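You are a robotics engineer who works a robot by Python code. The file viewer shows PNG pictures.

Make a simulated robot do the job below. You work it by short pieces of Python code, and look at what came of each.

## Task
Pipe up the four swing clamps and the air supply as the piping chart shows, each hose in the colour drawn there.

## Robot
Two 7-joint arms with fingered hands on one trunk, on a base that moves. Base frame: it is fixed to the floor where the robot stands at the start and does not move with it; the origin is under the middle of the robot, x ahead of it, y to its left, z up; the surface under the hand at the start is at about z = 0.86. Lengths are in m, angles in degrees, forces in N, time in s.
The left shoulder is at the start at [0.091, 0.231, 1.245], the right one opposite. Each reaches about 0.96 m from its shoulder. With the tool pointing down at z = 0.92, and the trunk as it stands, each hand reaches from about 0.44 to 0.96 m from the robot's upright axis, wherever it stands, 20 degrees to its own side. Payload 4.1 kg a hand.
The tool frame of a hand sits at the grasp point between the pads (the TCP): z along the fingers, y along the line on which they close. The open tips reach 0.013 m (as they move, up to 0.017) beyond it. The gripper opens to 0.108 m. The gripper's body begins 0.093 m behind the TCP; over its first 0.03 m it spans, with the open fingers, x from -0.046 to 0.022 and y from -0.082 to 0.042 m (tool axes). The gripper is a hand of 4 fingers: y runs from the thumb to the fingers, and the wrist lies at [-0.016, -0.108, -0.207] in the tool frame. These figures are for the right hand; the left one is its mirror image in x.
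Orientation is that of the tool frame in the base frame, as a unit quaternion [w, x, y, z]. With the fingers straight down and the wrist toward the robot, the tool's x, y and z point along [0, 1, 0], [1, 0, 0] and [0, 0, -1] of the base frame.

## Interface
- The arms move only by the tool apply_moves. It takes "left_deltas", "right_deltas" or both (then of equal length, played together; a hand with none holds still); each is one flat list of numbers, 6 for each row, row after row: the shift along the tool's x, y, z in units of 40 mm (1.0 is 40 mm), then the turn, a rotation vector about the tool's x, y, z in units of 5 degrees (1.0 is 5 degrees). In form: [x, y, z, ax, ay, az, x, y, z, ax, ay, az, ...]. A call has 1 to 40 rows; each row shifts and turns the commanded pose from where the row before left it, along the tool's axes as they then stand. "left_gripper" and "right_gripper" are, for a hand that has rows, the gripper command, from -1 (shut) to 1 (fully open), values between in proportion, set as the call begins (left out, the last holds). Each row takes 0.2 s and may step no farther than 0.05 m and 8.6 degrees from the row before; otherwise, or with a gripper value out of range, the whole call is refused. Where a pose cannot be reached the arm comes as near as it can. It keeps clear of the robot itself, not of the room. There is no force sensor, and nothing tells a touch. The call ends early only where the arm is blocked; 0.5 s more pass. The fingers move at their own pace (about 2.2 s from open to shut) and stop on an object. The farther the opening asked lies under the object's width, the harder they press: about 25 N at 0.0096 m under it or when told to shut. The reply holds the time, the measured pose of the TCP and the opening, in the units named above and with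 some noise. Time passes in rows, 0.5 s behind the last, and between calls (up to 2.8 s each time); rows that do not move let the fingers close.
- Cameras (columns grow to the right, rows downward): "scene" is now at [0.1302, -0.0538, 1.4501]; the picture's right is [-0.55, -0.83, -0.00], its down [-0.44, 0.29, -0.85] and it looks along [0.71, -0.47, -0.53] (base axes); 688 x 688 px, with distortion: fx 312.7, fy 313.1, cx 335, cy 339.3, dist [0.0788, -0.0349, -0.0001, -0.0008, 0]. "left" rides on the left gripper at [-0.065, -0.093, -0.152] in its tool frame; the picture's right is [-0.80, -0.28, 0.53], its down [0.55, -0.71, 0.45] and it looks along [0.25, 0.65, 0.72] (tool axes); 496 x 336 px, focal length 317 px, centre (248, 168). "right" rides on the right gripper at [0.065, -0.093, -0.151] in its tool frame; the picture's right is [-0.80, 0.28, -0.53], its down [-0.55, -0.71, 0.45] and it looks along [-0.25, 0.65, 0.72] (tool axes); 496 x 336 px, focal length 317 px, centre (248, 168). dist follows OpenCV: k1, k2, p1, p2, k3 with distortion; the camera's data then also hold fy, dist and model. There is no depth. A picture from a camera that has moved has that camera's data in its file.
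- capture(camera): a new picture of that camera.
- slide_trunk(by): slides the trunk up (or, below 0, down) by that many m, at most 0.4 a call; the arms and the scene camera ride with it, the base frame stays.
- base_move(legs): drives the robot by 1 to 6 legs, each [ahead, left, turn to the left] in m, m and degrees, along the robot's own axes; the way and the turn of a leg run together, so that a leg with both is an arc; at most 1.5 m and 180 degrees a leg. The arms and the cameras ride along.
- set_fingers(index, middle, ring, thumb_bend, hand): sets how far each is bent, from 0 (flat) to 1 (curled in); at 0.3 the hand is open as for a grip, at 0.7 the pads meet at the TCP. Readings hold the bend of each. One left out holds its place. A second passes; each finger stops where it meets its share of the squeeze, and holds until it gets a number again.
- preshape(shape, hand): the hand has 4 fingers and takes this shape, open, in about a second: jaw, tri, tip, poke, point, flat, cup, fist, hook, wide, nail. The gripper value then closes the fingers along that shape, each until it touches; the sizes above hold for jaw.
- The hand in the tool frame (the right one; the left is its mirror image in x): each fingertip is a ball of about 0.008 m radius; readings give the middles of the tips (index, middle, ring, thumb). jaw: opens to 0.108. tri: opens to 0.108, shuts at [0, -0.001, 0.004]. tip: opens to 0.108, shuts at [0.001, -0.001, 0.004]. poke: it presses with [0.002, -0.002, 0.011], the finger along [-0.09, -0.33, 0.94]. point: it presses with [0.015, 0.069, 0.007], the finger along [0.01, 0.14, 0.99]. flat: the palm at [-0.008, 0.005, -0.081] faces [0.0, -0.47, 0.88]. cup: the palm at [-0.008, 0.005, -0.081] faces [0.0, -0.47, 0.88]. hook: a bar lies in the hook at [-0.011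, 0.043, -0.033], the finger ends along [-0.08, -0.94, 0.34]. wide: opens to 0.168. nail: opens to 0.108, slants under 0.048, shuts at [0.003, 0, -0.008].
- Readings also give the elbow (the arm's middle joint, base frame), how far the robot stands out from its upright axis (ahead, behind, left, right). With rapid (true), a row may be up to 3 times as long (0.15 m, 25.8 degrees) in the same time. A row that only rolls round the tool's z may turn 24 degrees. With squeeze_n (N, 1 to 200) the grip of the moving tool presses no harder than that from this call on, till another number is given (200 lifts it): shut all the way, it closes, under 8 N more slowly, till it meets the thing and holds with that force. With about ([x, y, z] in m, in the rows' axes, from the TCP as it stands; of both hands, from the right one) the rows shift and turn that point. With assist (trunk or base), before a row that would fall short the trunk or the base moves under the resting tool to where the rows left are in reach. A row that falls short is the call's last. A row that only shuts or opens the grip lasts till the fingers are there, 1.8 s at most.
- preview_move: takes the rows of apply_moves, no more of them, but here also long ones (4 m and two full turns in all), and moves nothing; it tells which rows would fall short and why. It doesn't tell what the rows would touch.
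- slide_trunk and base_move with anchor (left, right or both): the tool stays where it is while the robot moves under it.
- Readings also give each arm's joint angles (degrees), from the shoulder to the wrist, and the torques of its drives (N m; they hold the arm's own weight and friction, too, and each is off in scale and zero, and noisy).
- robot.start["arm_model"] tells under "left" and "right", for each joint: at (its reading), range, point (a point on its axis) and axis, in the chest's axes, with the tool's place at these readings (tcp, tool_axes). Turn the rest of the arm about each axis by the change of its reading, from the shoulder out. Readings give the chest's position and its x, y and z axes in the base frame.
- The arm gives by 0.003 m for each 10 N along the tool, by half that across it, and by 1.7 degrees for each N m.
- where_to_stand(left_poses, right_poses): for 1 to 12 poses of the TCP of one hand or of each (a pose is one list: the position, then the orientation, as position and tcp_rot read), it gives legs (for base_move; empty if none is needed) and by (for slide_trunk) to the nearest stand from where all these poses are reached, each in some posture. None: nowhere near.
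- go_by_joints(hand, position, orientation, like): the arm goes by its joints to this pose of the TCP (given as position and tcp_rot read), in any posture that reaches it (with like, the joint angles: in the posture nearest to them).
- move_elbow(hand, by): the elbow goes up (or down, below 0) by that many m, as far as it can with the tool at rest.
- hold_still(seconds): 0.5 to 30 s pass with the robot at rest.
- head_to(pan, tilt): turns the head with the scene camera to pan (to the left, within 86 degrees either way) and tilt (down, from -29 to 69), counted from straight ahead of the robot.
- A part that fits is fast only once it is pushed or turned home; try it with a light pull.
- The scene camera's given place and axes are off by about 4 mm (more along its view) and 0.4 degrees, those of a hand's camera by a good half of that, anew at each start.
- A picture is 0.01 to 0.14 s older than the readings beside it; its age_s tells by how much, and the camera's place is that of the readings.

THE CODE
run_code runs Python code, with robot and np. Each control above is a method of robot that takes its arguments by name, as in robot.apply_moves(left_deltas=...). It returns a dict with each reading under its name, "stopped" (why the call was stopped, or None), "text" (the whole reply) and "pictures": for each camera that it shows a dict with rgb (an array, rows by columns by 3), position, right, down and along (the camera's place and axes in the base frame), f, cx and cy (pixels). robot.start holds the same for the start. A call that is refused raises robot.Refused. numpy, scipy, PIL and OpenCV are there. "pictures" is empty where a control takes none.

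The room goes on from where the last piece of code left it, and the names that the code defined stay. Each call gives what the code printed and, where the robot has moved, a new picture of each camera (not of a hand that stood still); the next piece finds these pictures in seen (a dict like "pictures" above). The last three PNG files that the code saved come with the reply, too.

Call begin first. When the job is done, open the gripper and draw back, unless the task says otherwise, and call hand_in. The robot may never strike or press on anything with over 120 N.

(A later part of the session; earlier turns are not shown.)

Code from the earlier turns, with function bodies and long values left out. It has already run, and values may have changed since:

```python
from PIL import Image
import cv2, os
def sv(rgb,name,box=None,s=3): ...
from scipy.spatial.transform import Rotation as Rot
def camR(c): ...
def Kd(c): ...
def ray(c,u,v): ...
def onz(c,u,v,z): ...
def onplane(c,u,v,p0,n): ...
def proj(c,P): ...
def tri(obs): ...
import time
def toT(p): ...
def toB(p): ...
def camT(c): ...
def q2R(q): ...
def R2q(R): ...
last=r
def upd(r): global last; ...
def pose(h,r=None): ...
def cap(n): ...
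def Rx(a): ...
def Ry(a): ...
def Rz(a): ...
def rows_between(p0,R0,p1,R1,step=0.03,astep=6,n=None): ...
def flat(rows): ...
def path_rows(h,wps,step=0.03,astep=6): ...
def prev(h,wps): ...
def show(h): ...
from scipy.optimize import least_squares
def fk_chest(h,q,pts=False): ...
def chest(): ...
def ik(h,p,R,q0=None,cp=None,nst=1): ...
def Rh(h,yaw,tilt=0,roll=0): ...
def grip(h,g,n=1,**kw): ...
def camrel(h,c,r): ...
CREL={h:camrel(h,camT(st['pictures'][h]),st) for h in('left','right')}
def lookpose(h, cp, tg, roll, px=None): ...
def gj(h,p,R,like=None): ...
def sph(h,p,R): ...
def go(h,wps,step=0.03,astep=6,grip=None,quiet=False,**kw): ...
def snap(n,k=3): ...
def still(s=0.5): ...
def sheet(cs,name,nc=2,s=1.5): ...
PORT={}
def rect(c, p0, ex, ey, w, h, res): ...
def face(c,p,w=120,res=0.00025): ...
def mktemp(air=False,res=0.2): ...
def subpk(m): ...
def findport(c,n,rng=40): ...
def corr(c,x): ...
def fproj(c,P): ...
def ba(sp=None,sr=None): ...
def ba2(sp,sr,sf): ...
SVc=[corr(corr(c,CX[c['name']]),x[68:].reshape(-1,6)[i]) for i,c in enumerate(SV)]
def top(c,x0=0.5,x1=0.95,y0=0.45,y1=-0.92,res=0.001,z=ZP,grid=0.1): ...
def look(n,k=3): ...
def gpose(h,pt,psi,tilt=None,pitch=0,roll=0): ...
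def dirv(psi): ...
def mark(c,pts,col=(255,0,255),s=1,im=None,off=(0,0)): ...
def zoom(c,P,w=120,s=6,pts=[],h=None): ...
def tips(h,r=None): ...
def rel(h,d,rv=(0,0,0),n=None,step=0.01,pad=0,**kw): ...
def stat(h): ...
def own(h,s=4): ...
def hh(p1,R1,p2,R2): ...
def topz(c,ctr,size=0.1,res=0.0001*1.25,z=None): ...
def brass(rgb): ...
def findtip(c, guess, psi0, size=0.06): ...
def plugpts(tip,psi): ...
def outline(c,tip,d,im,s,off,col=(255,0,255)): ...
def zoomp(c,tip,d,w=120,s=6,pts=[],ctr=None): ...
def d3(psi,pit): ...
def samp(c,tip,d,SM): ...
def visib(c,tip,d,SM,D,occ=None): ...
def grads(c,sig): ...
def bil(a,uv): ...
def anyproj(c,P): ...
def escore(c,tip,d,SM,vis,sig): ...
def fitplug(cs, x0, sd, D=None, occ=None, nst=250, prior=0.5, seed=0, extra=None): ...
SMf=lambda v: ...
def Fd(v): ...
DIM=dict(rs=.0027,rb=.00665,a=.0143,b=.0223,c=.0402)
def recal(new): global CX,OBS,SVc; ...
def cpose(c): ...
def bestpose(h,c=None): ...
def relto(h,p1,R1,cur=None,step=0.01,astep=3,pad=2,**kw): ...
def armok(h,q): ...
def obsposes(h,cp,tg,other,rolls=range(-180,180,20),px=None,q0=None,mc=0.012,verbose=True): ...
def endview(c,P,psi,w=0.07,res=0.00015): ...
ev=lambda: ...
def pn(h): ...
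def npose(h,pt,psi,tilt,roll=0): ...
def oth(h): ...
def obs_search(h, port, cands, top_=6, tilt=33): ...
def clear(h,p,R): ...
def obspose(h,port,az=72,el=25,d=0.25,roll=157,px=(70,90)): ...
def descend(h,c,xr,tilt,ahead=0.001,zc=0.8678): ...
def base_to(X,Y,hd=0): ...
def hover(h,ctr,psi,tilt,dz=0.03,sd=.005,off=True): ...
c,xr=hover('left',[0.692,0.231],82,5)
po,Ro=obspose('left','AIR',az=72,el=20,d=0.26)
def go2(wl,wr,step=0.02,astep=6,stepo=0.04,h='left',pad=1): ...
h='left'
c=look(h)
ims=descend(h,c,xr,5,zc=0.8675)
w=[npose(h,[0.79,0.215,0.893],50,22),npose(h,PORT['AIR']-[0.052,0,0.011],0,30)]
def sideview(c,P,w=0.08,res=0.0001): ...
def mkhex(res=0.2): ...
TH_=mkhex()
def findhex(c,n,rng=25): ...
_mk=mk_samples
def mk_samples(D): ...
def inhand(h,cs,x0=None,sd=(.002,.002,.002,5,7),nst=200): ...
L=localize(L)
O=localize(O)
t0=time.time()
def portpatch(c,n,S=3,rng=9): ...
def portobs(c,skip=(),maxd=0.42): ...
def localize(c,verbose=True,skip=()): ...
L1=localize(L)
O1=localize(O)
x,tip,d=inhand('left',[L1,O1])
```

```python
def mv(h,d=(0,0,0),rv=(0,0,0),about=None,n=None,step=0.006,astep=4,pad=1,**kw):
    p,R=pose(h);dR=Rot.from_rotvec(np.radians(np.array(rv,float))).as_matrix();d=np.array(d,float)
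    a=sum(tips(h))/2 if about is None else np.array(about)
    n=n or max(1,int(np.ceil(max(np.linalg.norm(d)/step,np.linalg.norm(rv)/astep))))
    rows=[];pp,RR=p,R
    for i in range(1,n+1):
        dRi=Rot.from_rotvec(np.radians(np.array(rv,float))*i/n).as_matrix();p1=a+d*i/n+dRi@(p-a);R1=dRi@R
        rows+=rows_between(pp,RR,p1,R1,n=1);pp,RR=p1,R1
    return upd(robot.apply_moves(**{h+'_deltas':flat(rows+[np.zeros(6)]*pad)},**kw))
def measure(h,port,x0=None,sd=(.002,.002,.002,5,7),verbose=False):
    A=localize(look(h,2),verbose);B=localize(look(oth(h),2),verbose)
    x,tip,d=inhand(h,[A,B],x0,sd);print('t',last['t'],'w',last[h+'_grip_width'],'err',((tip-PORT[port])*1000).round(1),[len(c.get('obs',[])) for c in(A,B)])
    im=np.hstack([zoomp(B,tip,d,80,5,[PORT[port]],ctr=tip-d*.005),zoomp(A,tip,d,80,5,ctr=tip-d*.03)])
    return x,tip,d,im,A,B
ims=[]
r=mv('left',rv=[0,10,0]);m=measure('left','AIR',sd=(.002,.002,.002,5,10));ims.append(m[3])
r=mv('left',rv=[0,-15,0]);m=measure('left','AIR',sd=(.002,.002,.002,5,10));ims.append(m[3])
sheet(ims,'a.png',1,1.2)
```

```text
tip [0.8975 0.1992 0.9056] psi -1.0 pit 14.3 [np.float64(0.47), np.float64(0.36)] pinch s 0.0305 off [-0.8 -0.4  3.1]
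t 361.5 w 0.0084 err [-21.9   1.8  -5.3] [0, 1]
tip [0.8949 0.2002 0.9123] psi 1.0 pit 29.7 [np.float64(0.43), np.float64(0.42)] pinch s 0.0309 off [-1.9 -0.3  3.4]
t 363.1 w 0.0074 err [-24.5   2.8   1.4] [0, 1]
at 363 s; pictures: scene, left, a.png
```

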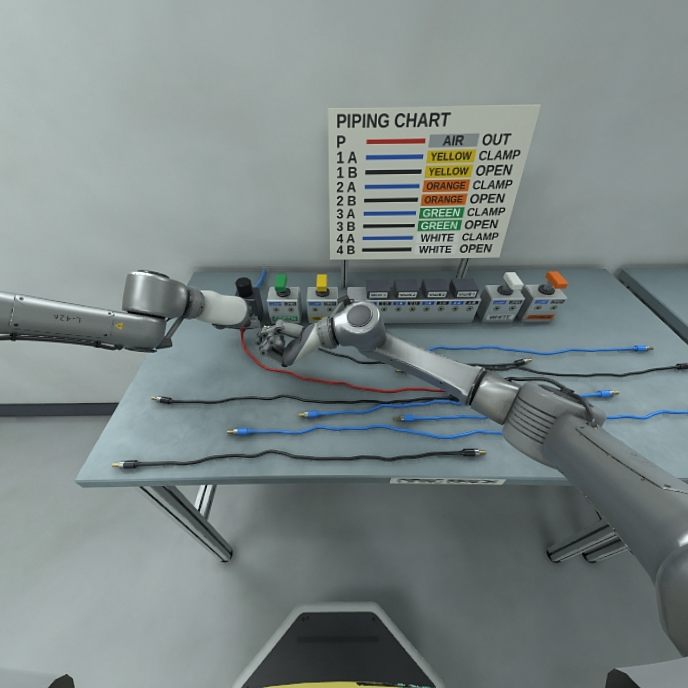

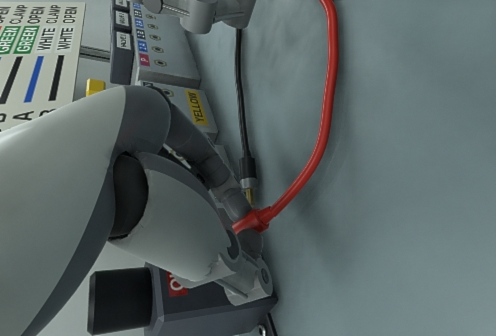

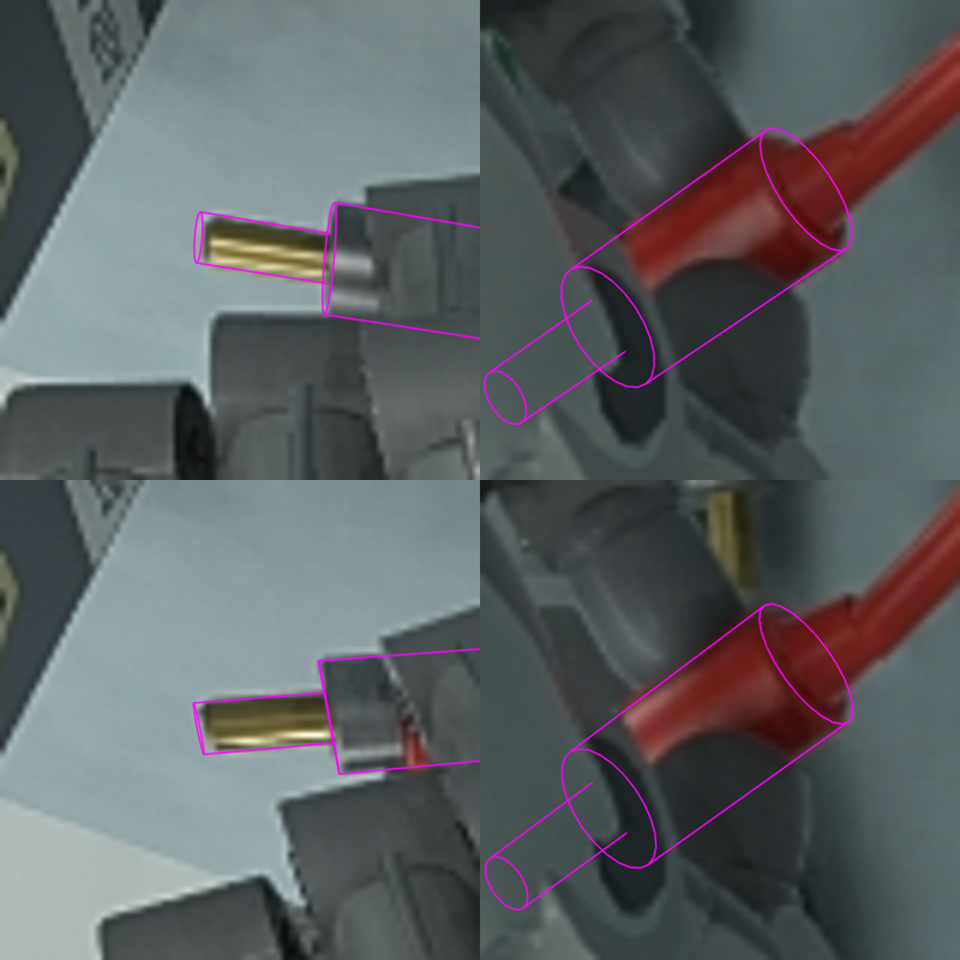

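```python
x,tip,d=m[:3];port=PORT['AIR'];ims=[]
dn=d3(0,16)
r=mv('left',port-dn*0.005-tip,[0,x[4]-16,0],about=tip);m=measure('left','AIR');ims.append(m[3]);stat('left')
x,tip,d=m[:3]
e=port-tip;e=e-d*(e@d);print(e)
r=mv('left',e+d*((port-tip)@d+0.0035),step=0.003);m=measure('left','AIR');ims.append(m[3]);stat('left')
sheet(ims,'a.png',1,1.2)
```

```text
tip [0.9125 0.1969 0.9149] psi 0.6 pit 21.6 [np.float64(0.41), np.float64(0.3)] pinch s 0.0297 off [-0.2  0.1  0.4]
t 364.7 w 0.0074 err [-6.9 -0.4  4. ] [2, 1]
[0.8901 0.1951 0.8972] idx [0.8842 0.1855 0.9032] th [0.8854 0.208  0.9056] w 0.0074 [-0.0033, 0.0096, -0.0077] [-0.0013, -0.0129, -0.0095] [23.8  5.2  5.5 -3.8  0.1  0.7  0.2]
[ 0.0023  0.0004 -0.0058]
tip [0.9177 0.1945 0.9107] psi -4.8 pit 18.6 [np.float64(0.4), np.float64(0.27)] pinch s 0.0295 off [-0.2  1.1  0.7]
t 366.2 w 0.0074 err [-1.7 -2.8 -0.2] [3, 0]
[0.895  0.1963 0.8949] idx [0.889  0.1867 0.9009] th [0.8903 0.2092 0.9032] w 0.0074 [-0.0033, 0.0096, -0.0077] [-0.0013, -0.0129, -0.0095] [26.2  7.4  7.1 -7.5  1.  -1.  -0.1]
at 366 s; pictures: scene, left, a.png
```

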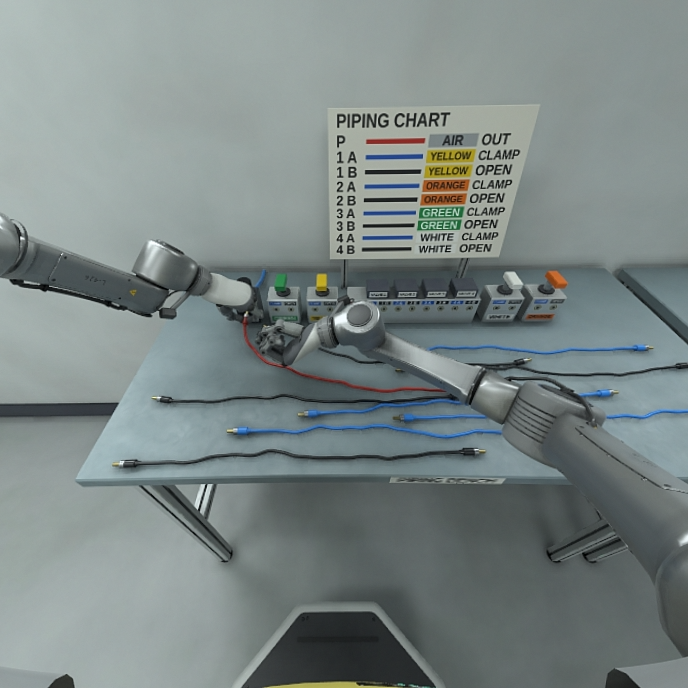

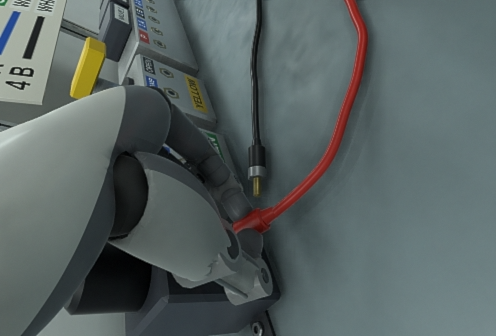

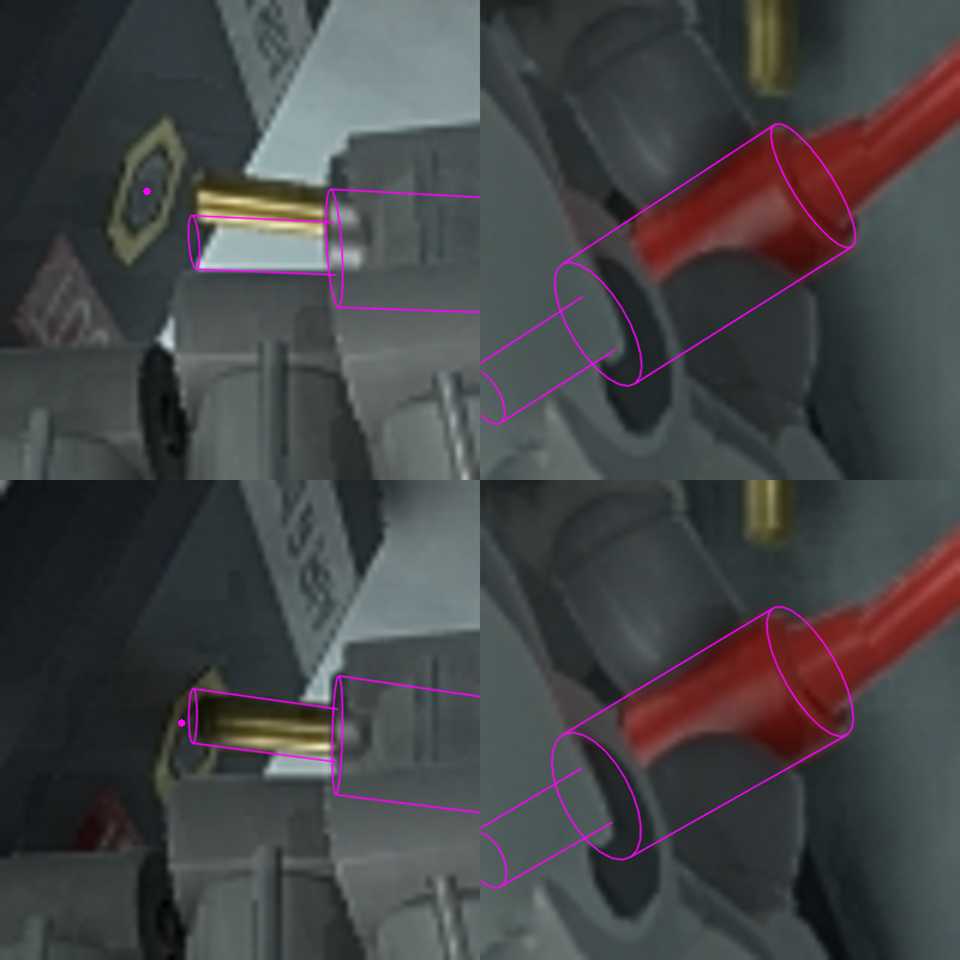

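```python
r=mv('left',[-0.012,0,0.002],step=0.006);stat('left')
def bscore(c,tip,d):
    if 'br' not in c: c['br']=cv2.GaussianBlur(brass(c['rgb']),(0,0),0.7)[...,None].astype(np.float32)
    v=c['position']-tip;e=np.cross(d,v);e/=np.linalg.norm(e)
    s=np.linspace(.002,.012,6)[:,None]
    P=np.concatenate([tip-s*d+e*k for k in(-.0013,0,.0013)]);b=bil(c['br'],fproj(c,P))[:,0]
    return np.clip(b/0.25,0,1).mean()
INH={}
def inhand(h,cs,x0=None,sd=(.002,.002,.002,5,7),nst=200,smin=-1):
    a,b=tips(h);mid=(a+b)/2;p,R=cpose(cs[0])
    if x0 is None:
        if h in INH: ctr=p+R@INH[h][0];d=R@INH[h][1]
        else: ctr=mid-[0,0,.0015];d=-R[:,0]*(1 if h=='right' else -1)+R[:,2]*0.09;d/=np.linalg.norm(d)
        x0=np.r_[ctr,np.degrees(np.arctan2(d[1],d[0])),np.degrees(np.arcsin(d[2]))]
    SM=mk_samples(DIM)
    def occ(P,c): return (SM[:,0]<0.033) if c['name']==h else ((SM[:,0]>0.0205)|(SM[:,0]<smin))
    def extra(x,tip,d):
        e=mid-tip;e=e-d*(e@d);return 0.5*((e@R[:,1])/.0015)**2+0.5*(np.linalg.norm(e)/.004)**2-20*sum(bscore(c,tip,d) for c in cs[1:])
    x,tip,d,q=fitplug(cs,x0,sd,occ=occ,nst=nst,extra=extra,prior=.5)
    e=mid-tip;s=-(e@d);e=e+d*s
    INH[h]=(R.T@(x[:3]-p),R.T@d)
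    print('tip',tip,'psi %.1f pit %.1f'%(x[3],x[4]),np.array(q),'br %.2f'%bscore(cs[1],tip,d),'pinch s %.4f'%s,'off',(e*1000).round(1),'inh',(INH[h][0]*1000).round(1),INH[h][1].round(3))
    return x,tip,d
m=measure('left','AIR',verbose=True);Image.fromarray(m[3]).resize((1400,700)).save('a.png')
```

```text
[0.8882 0.1963 0.8962] idx [0.8823 0.1867 0.9022] th [0.8836 0.2092 0.9046] w 0.0071 [-0.0033, 0.0096, -0.0077] [-0.0013, -0.0129, -0.0095] [24.   6.   6.2 -3.1  0.2  0.8  0.2]
left [('P', 0.85), ('YO', 0.91)] [-0.3  0.8 -0.  -0.7 -0.4 -0.2] res 0.04
right [('AIR', 0.94)] [-0.4 -1.4 -0.6  1.3 -0.8  0.6] res 0.01
tip [0.9122 0.1959 0.9091] psi -0.9 pit 14.6 [0.42 0.39] br 1.00 pinch s 0.0298 off [-0.4  1.6  1.7] inh [-5.1 -2.  -7.2] [0.993 0.014 0.119]
t 367.5 w 0.0071 err [-7.2 -1.4 -1.7] [2, 1]
at 368 s; pictures: scene, left, a.png
```

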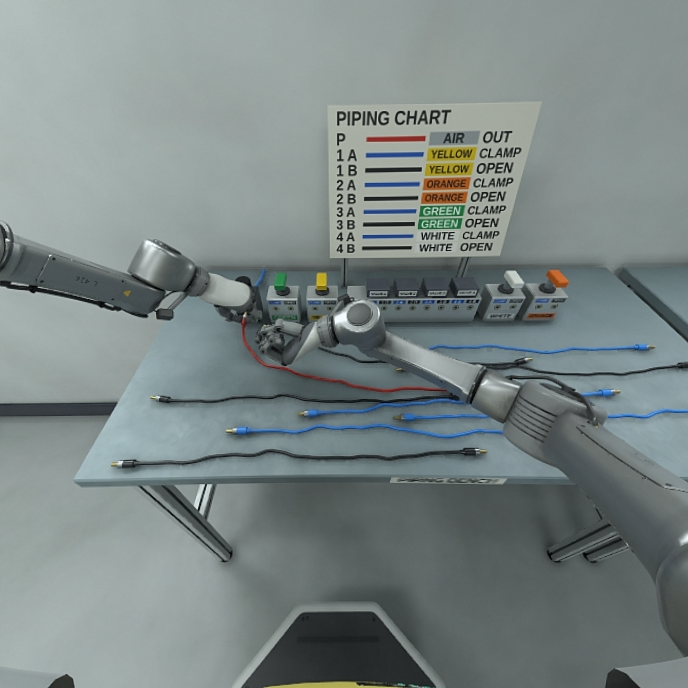

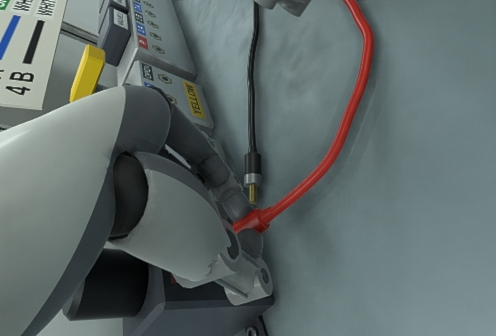

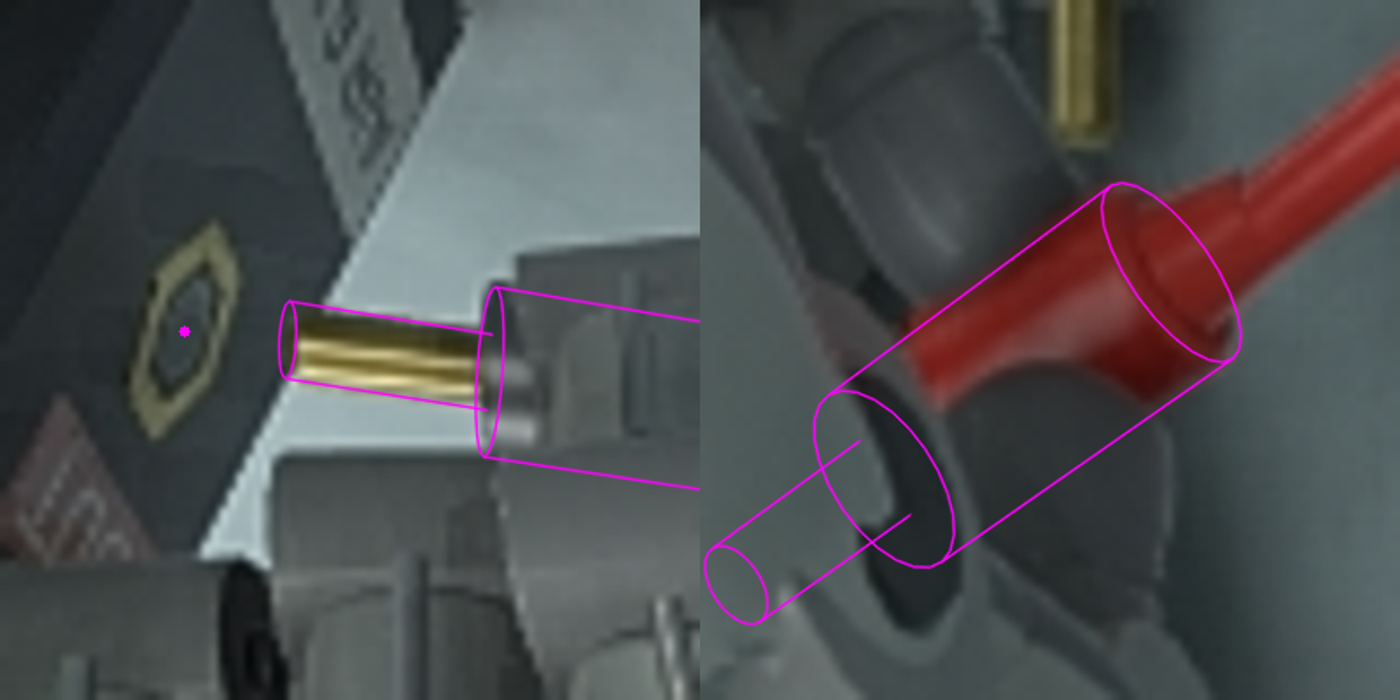

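```python
def jac(h,P):
    q=last[h+'_joint angles'];c,CR=chest();p,R=fk_chest(h,q);a=R.T@(CR.T@(P-c)-p);a=pose(h)[1].T@(P-pose(h)[0]);J=[]
    for i in range(7):
        q2=np.array(q,float);q2[i]+=0.1;p2,R2=fk_chest(h,q2);J.append(CR@((p2+R2@a)-(p+R@a))/np.radians(.1))
    return np.array(J)
TAU0={}
def tare(h): TAU0[h]=np.array(last[h+'_joint torques'])
def force(h):
    w=1/np.array([.8,.7,.5,.4,.15,.12,.04]);J=jac(h,sum(tips(h))/2);dt=np.array(last[h+'_joint torques'])-TAU0[h]
    return np.linalg.lstsq(J*w[:,None],dt*w,rcond=None)[0].round(1)
h='left';x,tip,d=m[:3];ims=[]
e=port-tip;s=e@d;e=e-d*s;print(e,s)
r=mv(h,e+d*(s-0.003),step=0.003);tare(h);m=measure(h,'AIR');ims.append(m[3]);print(force(h))
for i in range(3):
    r=mv(h,d*0.0025,step=0.003);print(force(h));stat(h);B=look('right',2)
    ims.append(np.hstack([zoom(B,port,80,5),zoom(look(h,1),port-[.03,0,.008],80,5)]))
    if force(h)[0]>6: break
sheet(ims,'a.png',2,1)
```

```text
[ 0.0001  0.0015 -0.0001] 0.007392618597120846
tip [0.9164 0.1967 0.9111] psi -2.1 pit 15.8 [0.41 0.36] br 1.00 pinch s 0.0291 off [-0.7 -0.9  2.2] inh [-5.  -1.1 -6.5] [0.994 0.035 0.099]
t 368.6 w 0.007 err [-3.  -0.6  0.2] [3, 1]
[0. 0. 0.]
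[-0.5  0.6  1. ]
[0.8934 0.196  0.8974] idx [0.8875 0.1864 0.9034] th [0.8887 0.2089 0.9058] w 0.007 [-0.0033, 0.0096, -0.0077] [-0.0013, -0.0129, -0.0095] [23.9  6.4  6.4 -3.2  0.3  0.6  0.2]
[ 1.  -0.  -0.2]
[0.8963 0.1961 0.8992] idx [0.8904 0.1865 0.9051] th [0.8916 0.209  0.9075] w 0.007 [-0.0033, 0.0096, -0.0077] [-0.0013, -0.0129, -0.0095] [23.6  5.8  6.4 -3.6  0.4  0.4  0.1]
[5.5 0.3 2.1]
[0.8969 0.1959 0.8994] idx [0.891  0.1863 0.9054] th [0.8923 0.2088 0.9077] w 0.007 [-0.0033, 0.0096, -0.0077] [-0.0013, -0.0129, -0.0095] [26.1  6.8  8.  -6.   0.9 -0.4 -0. ]
at 371 s; pictures: scene, left, a.png
```

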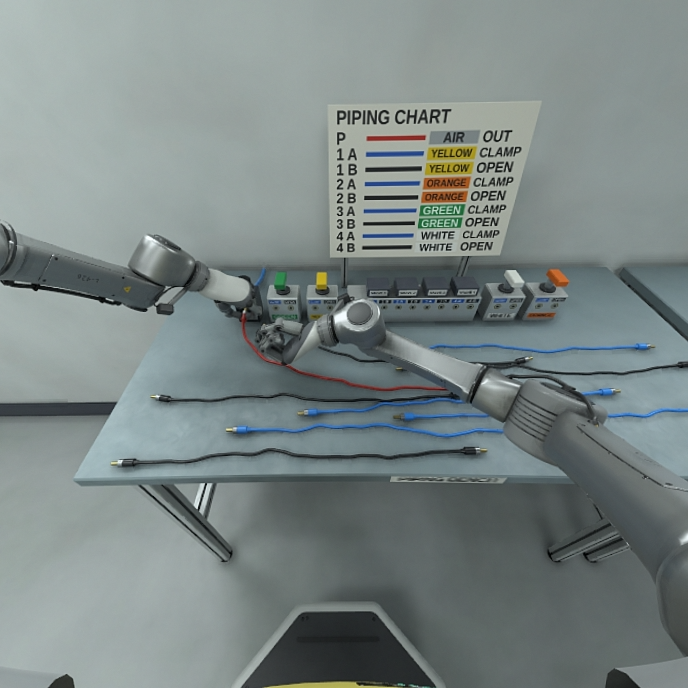

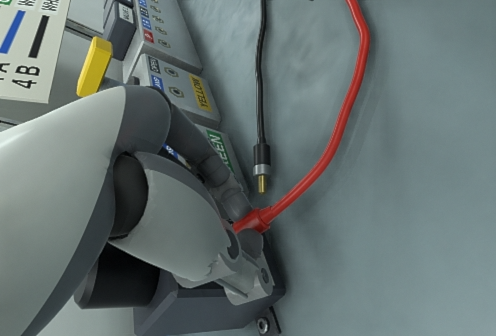

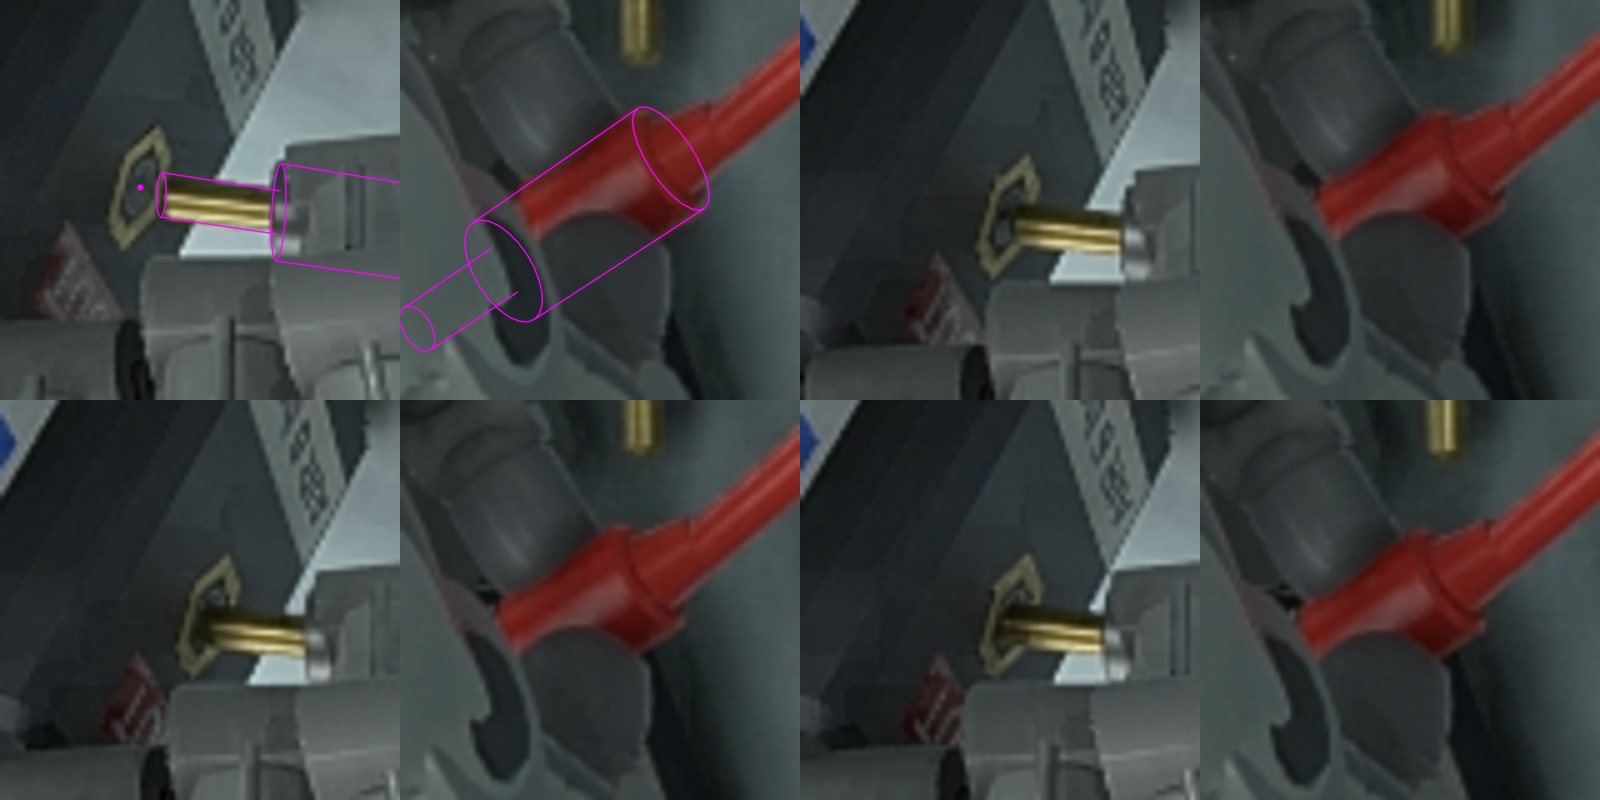

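```python
ims=[rect(SVc[1],[0.9194,0.1974,0.93],[0,-1,0],[0,0,-1],600,700,0.0002),rect(SVc[0],[0.9194,0.1974,0.93],[0,-1,0],[0,0,-1],600,700,0.0002)]
sheet(ims,'a.png',2,1)
k=1.5
print('yellow arm front bottom',tri([(SVc[17],(1003-744)/k,(654-504)/k),(SVc[2],509/k,(612-504)/k)]))
def sideX(c,y,name):
    im=rect(c,[0.93,y,0.94],[1,0,0],[0,0,-1],600,700,0.0002).copy()
    for xx in np.arange(0.88,0.99,0.01): u=int((xx-0.93)/0.0002+300);cv2.line(im,(u,0),(u,700),(255,0,255) if abs(xx-.92)<.001 else (200,200,0),1)
    for zz in np.arange(0.88,1.0,0.01): v=int((0.94-zz)/0.0002+350);cv2.line(im,(0,v),(15,v),(255,255,0),1);cv2.putText(im,'%.2f'%zz,(18,v+4),0,0.4,(255,255,0),1)
    return im
sheet([sideX(SVc[15],-0.009,''),sideX(SVc[7],-0.447,''),sideX(SVc[16],0.1974,'')],'b.png',3,0.9)
```

```text
yellow arm front bottom (array([0.9682, 0.0042, 0.9627]), [array([ 3.1, -6.1]), array([5.9, 3.7])])
at 371 s; pictures: a.png, b.png
```

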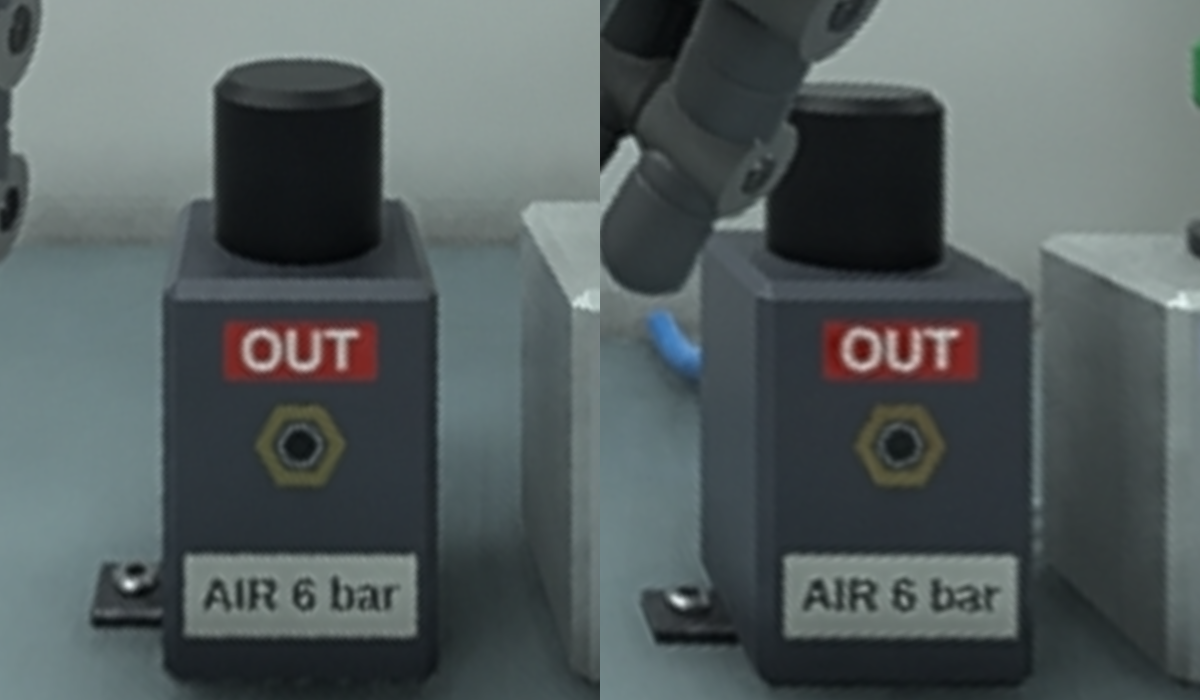

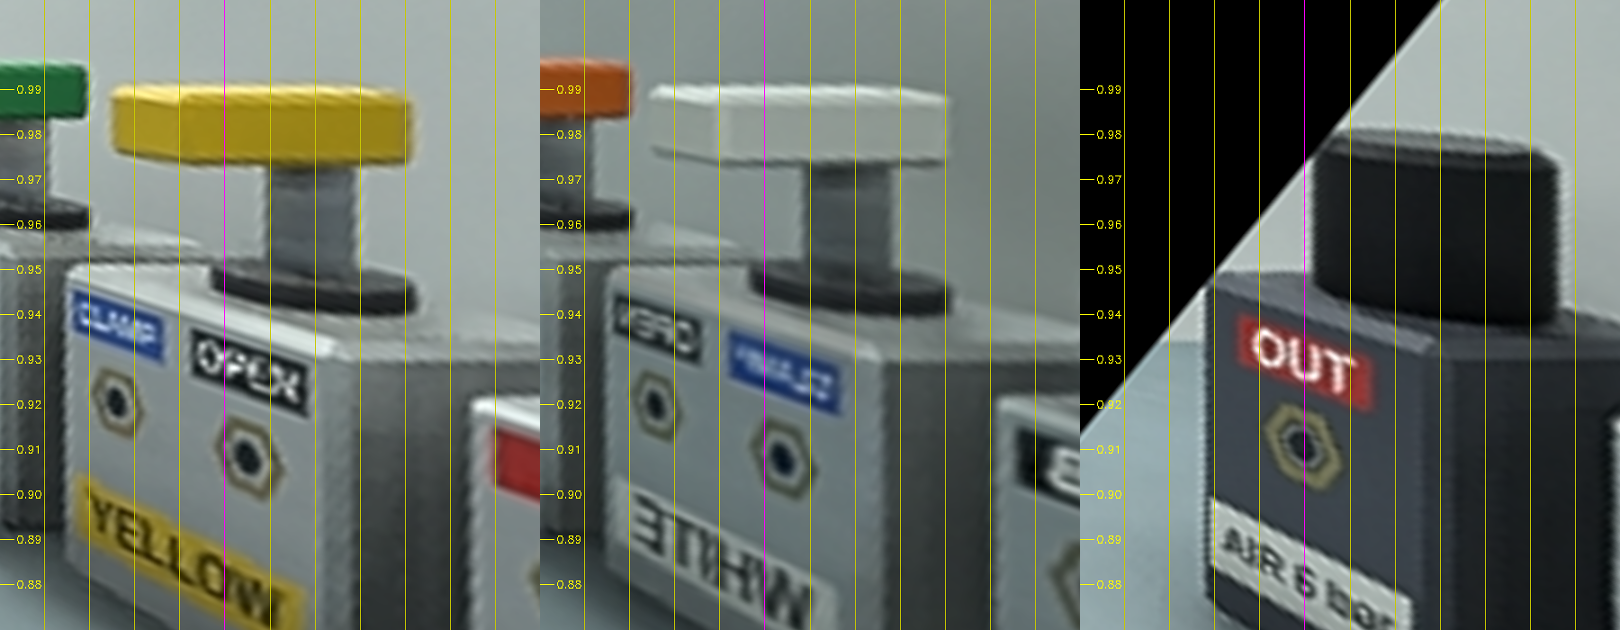

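```python
ims=[]
def view(h,port):
    B=look(oth(h),2);return np.hstack([cv2.resize(rect(B,port+[-.012,0,.003],[1,0,0],[0,0,-1],500,500,0.0001),(400,400)),zoom(look(h,1),sum(tips(h))/2,80,5)])
r=mv(h,[-0.0008,0,0],**{'left_gripper':-1,'squeeze_n':12});print(force(h));ims.append(view(h,port))
for i in range(3):
    r=mv(h,[0.0008,0,0.002],[0,-1.5,0]);print(force(h));stat(h);ims.append(view(h,port))
sheet(ims,'a.png',2,1)
```

```text
[5.1 0.1 1.3]
[ 5.3 -0.2  3.2]
[0.8977 0.1969 0.8995] idx [0.8922 0.1865 0.9059] th [0.8929 0.2098 0.9077] w 0.0071 [-0.0027, 0.0104, -0.008] [-0.0013, -0.0129, -0.0095] [27.8  6.2  8.1 -6.   0.8 -0.2 -0. ]
[ 8.7 -3.2  2.3]
[0.8984 0.198  0.9012] idx [0.8926 0.1877 0.9075] th [0.8933 0.211  0.9093] w 0.007 [-0.0027, 0.0104, -0.008] [-0.0013, -0.0129, -0.0095] [28.2  5.7 10.  -5.6  0.9 -0.2 -0.2]
[ 5.1 -1.3  3.1]
[0.8998 0.1975 0.9047] idx [0.8939 0.1871 0.9107] th [0.8945 0.2103 0.9127] w 0.0074 [-0.0027, 0.0104, -0.008] [-0.0013, -0.0129, -0.0095] [27.4  6.2  9.  -5.3  0.6  0.1 -0.1]
at 374 s; pictures: scene, left, a.png
```

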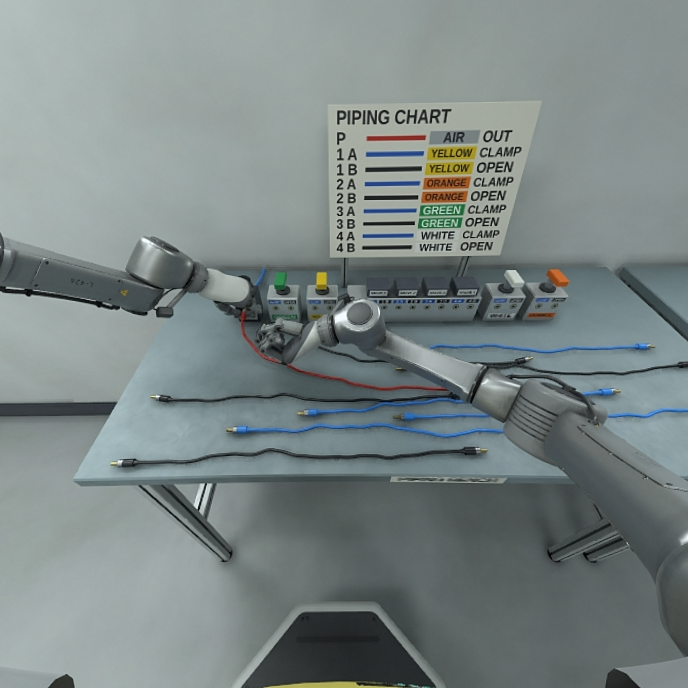

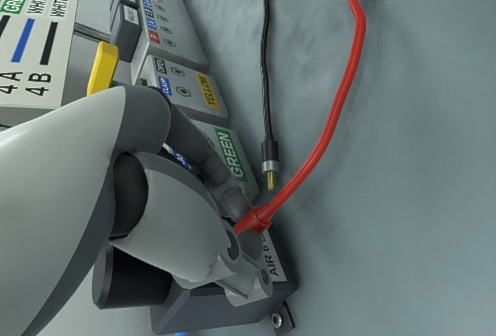

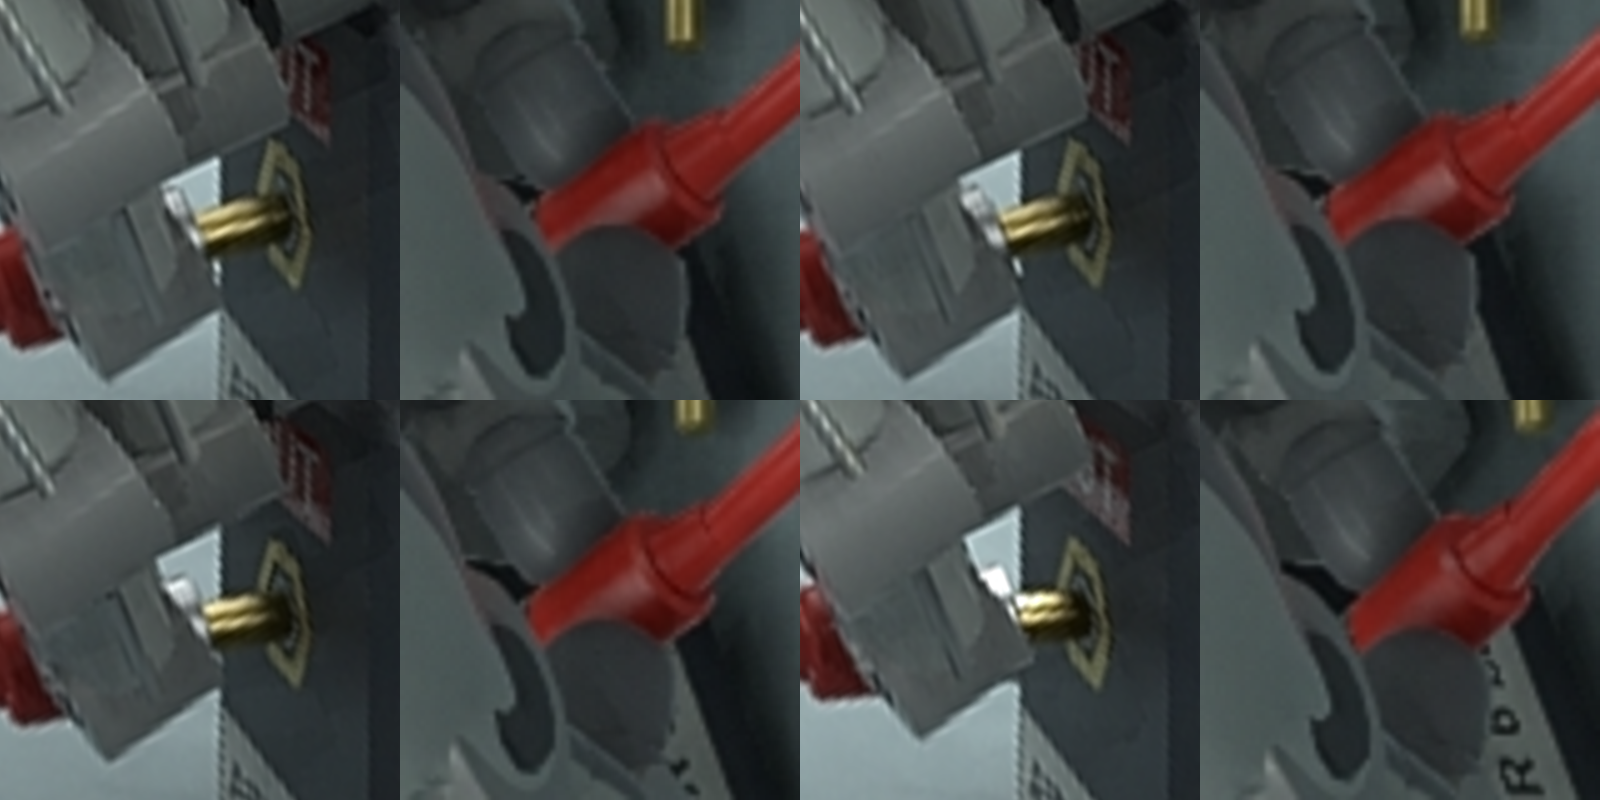

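```python
ims=[]
r=mv(h,[0.002,0,0.0008],[0,-2,0]);print(force(h));stat(h);ims.append(view(h,port))
for i in range(5):
    r=mv(h,[0.0025,0,0],[0,-1.5,0],**{'left_gripper':-1,'squeeze_n':25});F=force(h);print(F);stat(h);ims.append(view(h,port))
    if F[0]>18: break
sheet(ims,'a.png',2,1)
```

```text
[ 5.6 -1.2  0.9]
[0.903  0.1965 0.906 ] idx [0.897  0.1861 0.9118] th [0.8975 0.2094 0.9138] w 0.0073 [-0.0027, 0.0104, -0.008] [-0.0013, -0.0129, -0.0095] [25.5  6.8  8.9 -4.3  0.4 -0.2 -0.1]
[ 6.6 -1.3 -0.2]
[0.9034 0.1977 0.9062] idx [0.8972 0.1873 0.9119] th [0.8976 0.2106 0.9138] w 0.0075 [-0.0027, 0.0104, -0.008] [-0.0013, -0.0129, -0.0095] [25.1  6.3  8.6 -4.8  0.3 -0.2 -0.1]
[13.9 -4.8 -1.3]
[0.9039 0.198  0.9068] idx [0.8976 0.1876 0.9124] th [0.898  0.2109 0.9143] w 0.0075 [-0.0027, 0.0104, -0.008] [-0.0013, -0.0129, -0.0095] [26.8  5.  10.7 -5.9  0.6 -0.8 -0.4]
[12.6 -1.8 -0.5]
[0.9079 0.1972 0.9075] idx [0.8998 0.1869 0.9118] th [0.9017 0.2101 0.9149] w 0.0076 [-0.0046, 0.0103, -0.0079] [-0.0013, -0.0129, -0.0095] [26.7  7.  10.1 -6.1  0.4 -1.1 -0.3]
[14.4 -2.  -0.8]
[0.9089 0.1977 0.9081] idx [0.9007 0.1874 0.9122] th [0.9025 0.2106 0.9153] w 0.0078 [-0.0046, 0.0103, -0.0079] [-0.0013, -0.0129, -0.0095] [26.6  7.4 10.6 -6.3  0.5 -1.4 -0.4]
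[12.1 -1.5 -2.4]
[0.9123 0.1965 0.9095] idx [0.904  0.1862 0.9134] th [0.9058 0.2094 0.9164] w 0.0081 [-0.0046, 0.0103, -0.0079] [-0.0013, -0.0129, -0.0095] [24.3  7.1  9.5 -5.4  0.2 -1.1 -0.3]
at 379 s; pictures: scene, left, a.png
```

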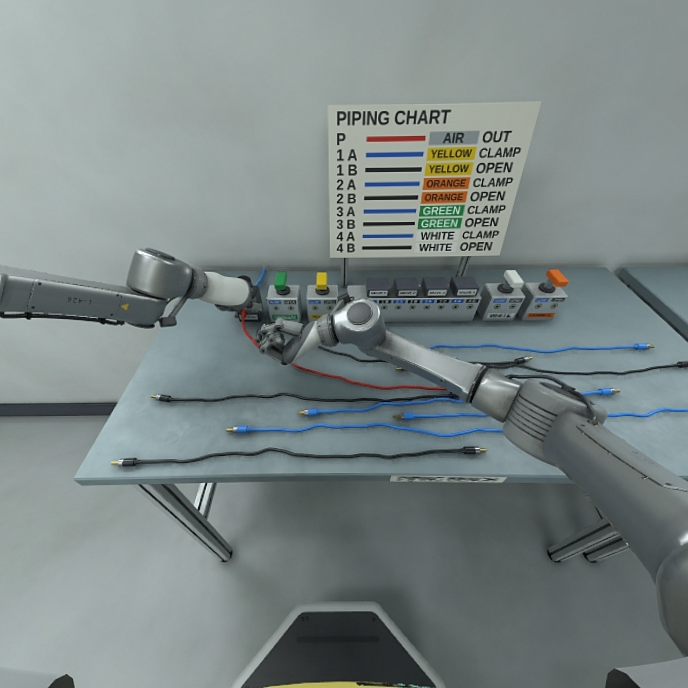

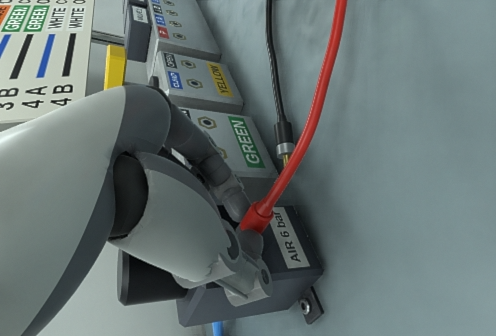

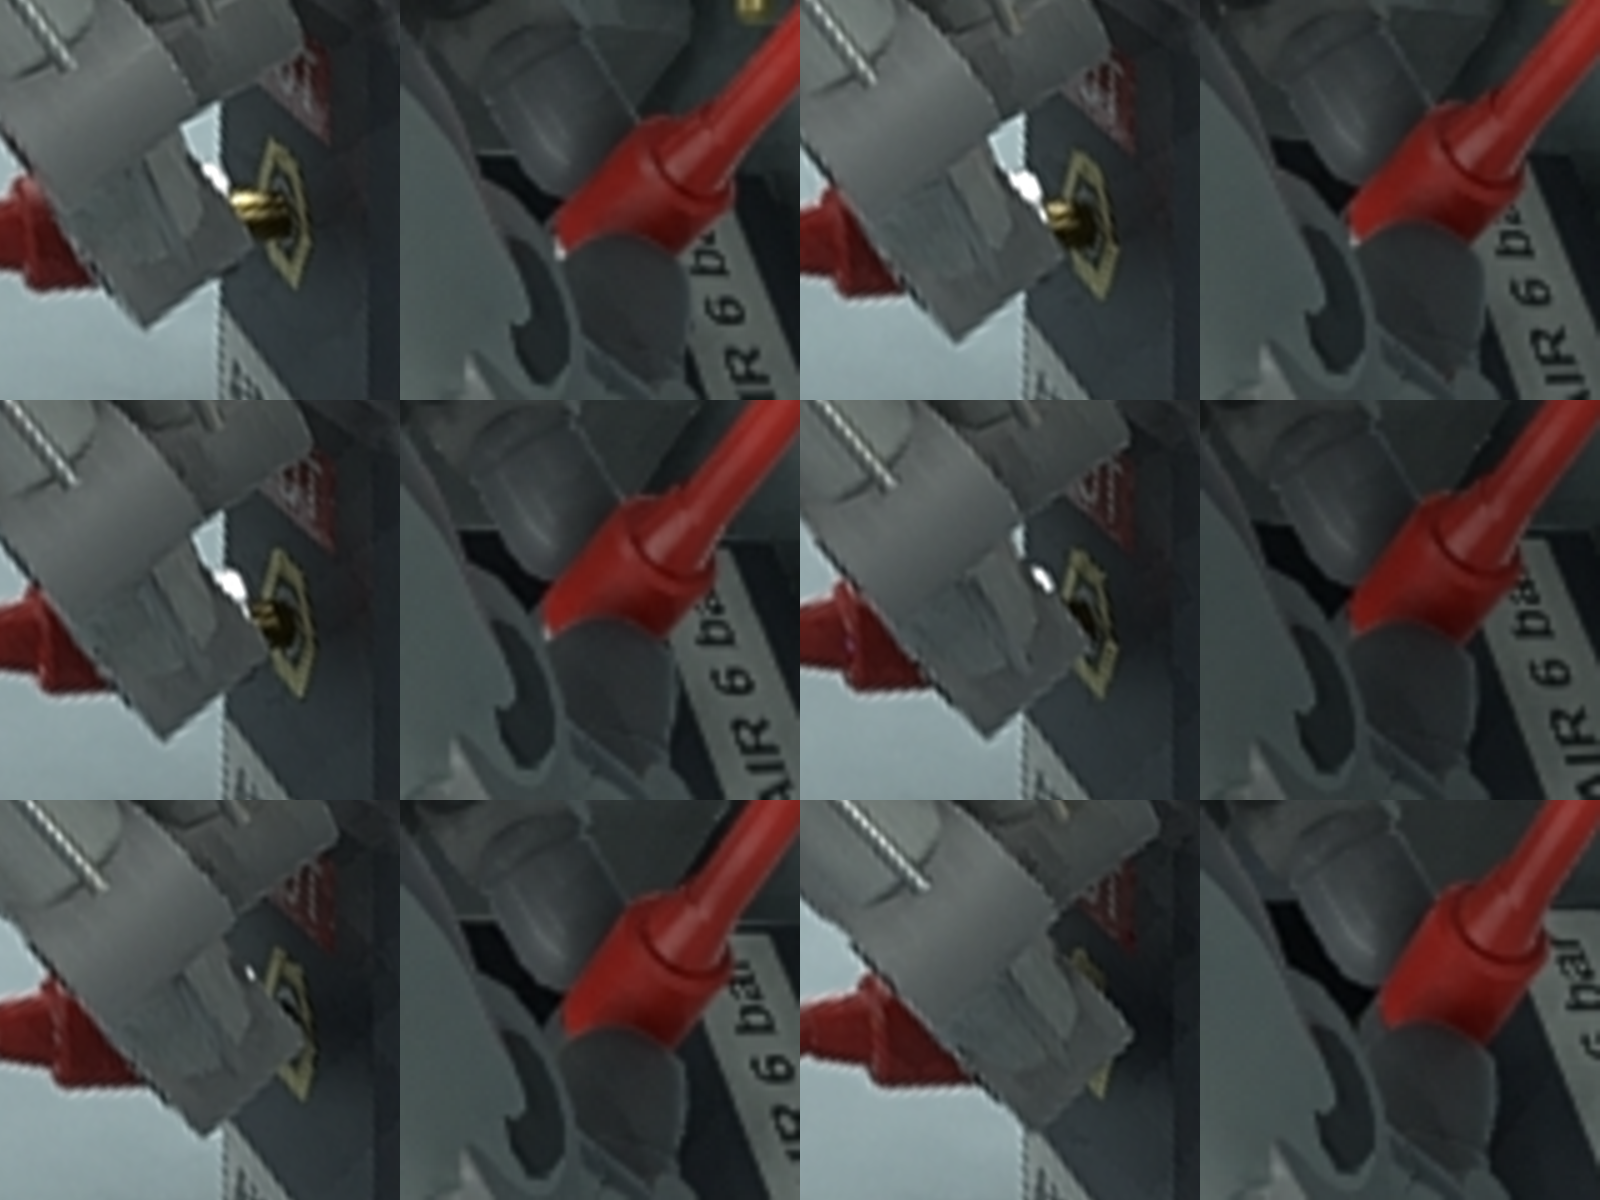

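```python
r=mv(h,[-0.003,0,0]);print(force(h));stat(h)
r=grip(h,-0.62,2);stat(h);print(force(h))
r=mv(h,[-0.018,0,-0.001]);stat(h);print(force(h));tare(h)
B=localize(look('right'));A=localize(look('left'))
def seat(cs,port,h,dep=0.0,sd=0.003):
    SM=mk_samples(DIM)
    x,tip,d,q=fitplug(cs,np.r_[PORT[port]+[0.0143-0.0315-dep,0,0],0,0],[sd,.0005,.0008,2,3],occ=lambda P,c:SM[:,0]<0.0143,nst=200)
    print('gap %.1f mm'%((PORT[port][0]+0.0143-tip[0])*1000),'psi %.1f pit %.1f'%(x[3],x[4]),np.array(q),((x[:3]-PORT[port])*1000).round(1));return x,tip,d
x,tip,d=seat([A,B],'AIR',h,0.003)
sheet([zoomp(B,tip,d,90,8,[port]),zoomp(A,tip,d,90,8)],'a.png',2,1)
```

```text
[ 6.3 -0.2 -1.4]
[0.9123 0.1965 0.9096] idx [0.904  0.1862 0.9135] th [0.9058 0.2094 0.9166] w 0.0078 [-0.0046, 0.0103, -0.0079] [-0.0013, -0.0129, -0.0095] [23.5  7.2  8.2 -3.9  0.1 -0.6 -0.1]
left w 0.021 [-0.0018, 0.0177, -0.0074] [0.0012, -0.0189, -0.0086] [0.71, 0.93, 0.95, 0.3]
[0.9127 0.1964 0.9062] idx [0.9069 0.1788 0.9113] th [0.9088 0.2154 0.9138] w 0.021 [-0.0018, 0.0177, -0.0074] [0.0012, -0.0189, -0.0086] [23.   7.3  7.7 -2.1  0.   0.6  0.2]
[-2.   0.7  2. ]
[0.8949 0.1962 0.9076] idx [0.8891 0.1786 0.9127] th [0.8909 0.2152 0.9152] w 0.021 [-0.0018, 0.0177, -0.0074] [0.0012, -0.0189, -0.0086] [21.5  6.4  8.1 -1.9 -0.1  0.7  0.2]
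[-1.2 -0.5  0.8]
right no ports
left [('YC', 0.95), ('YO', 0.94)] [-0.3 -0.3  0.1 -0.2 -0.3 -0.1] res 0.01
gap 2.7 mm psi -0.7 pit 0.5 [0.22 0.26] [-19.9  -0.   -0. ]
at 382 s; pictures: scene, left, a.png
```

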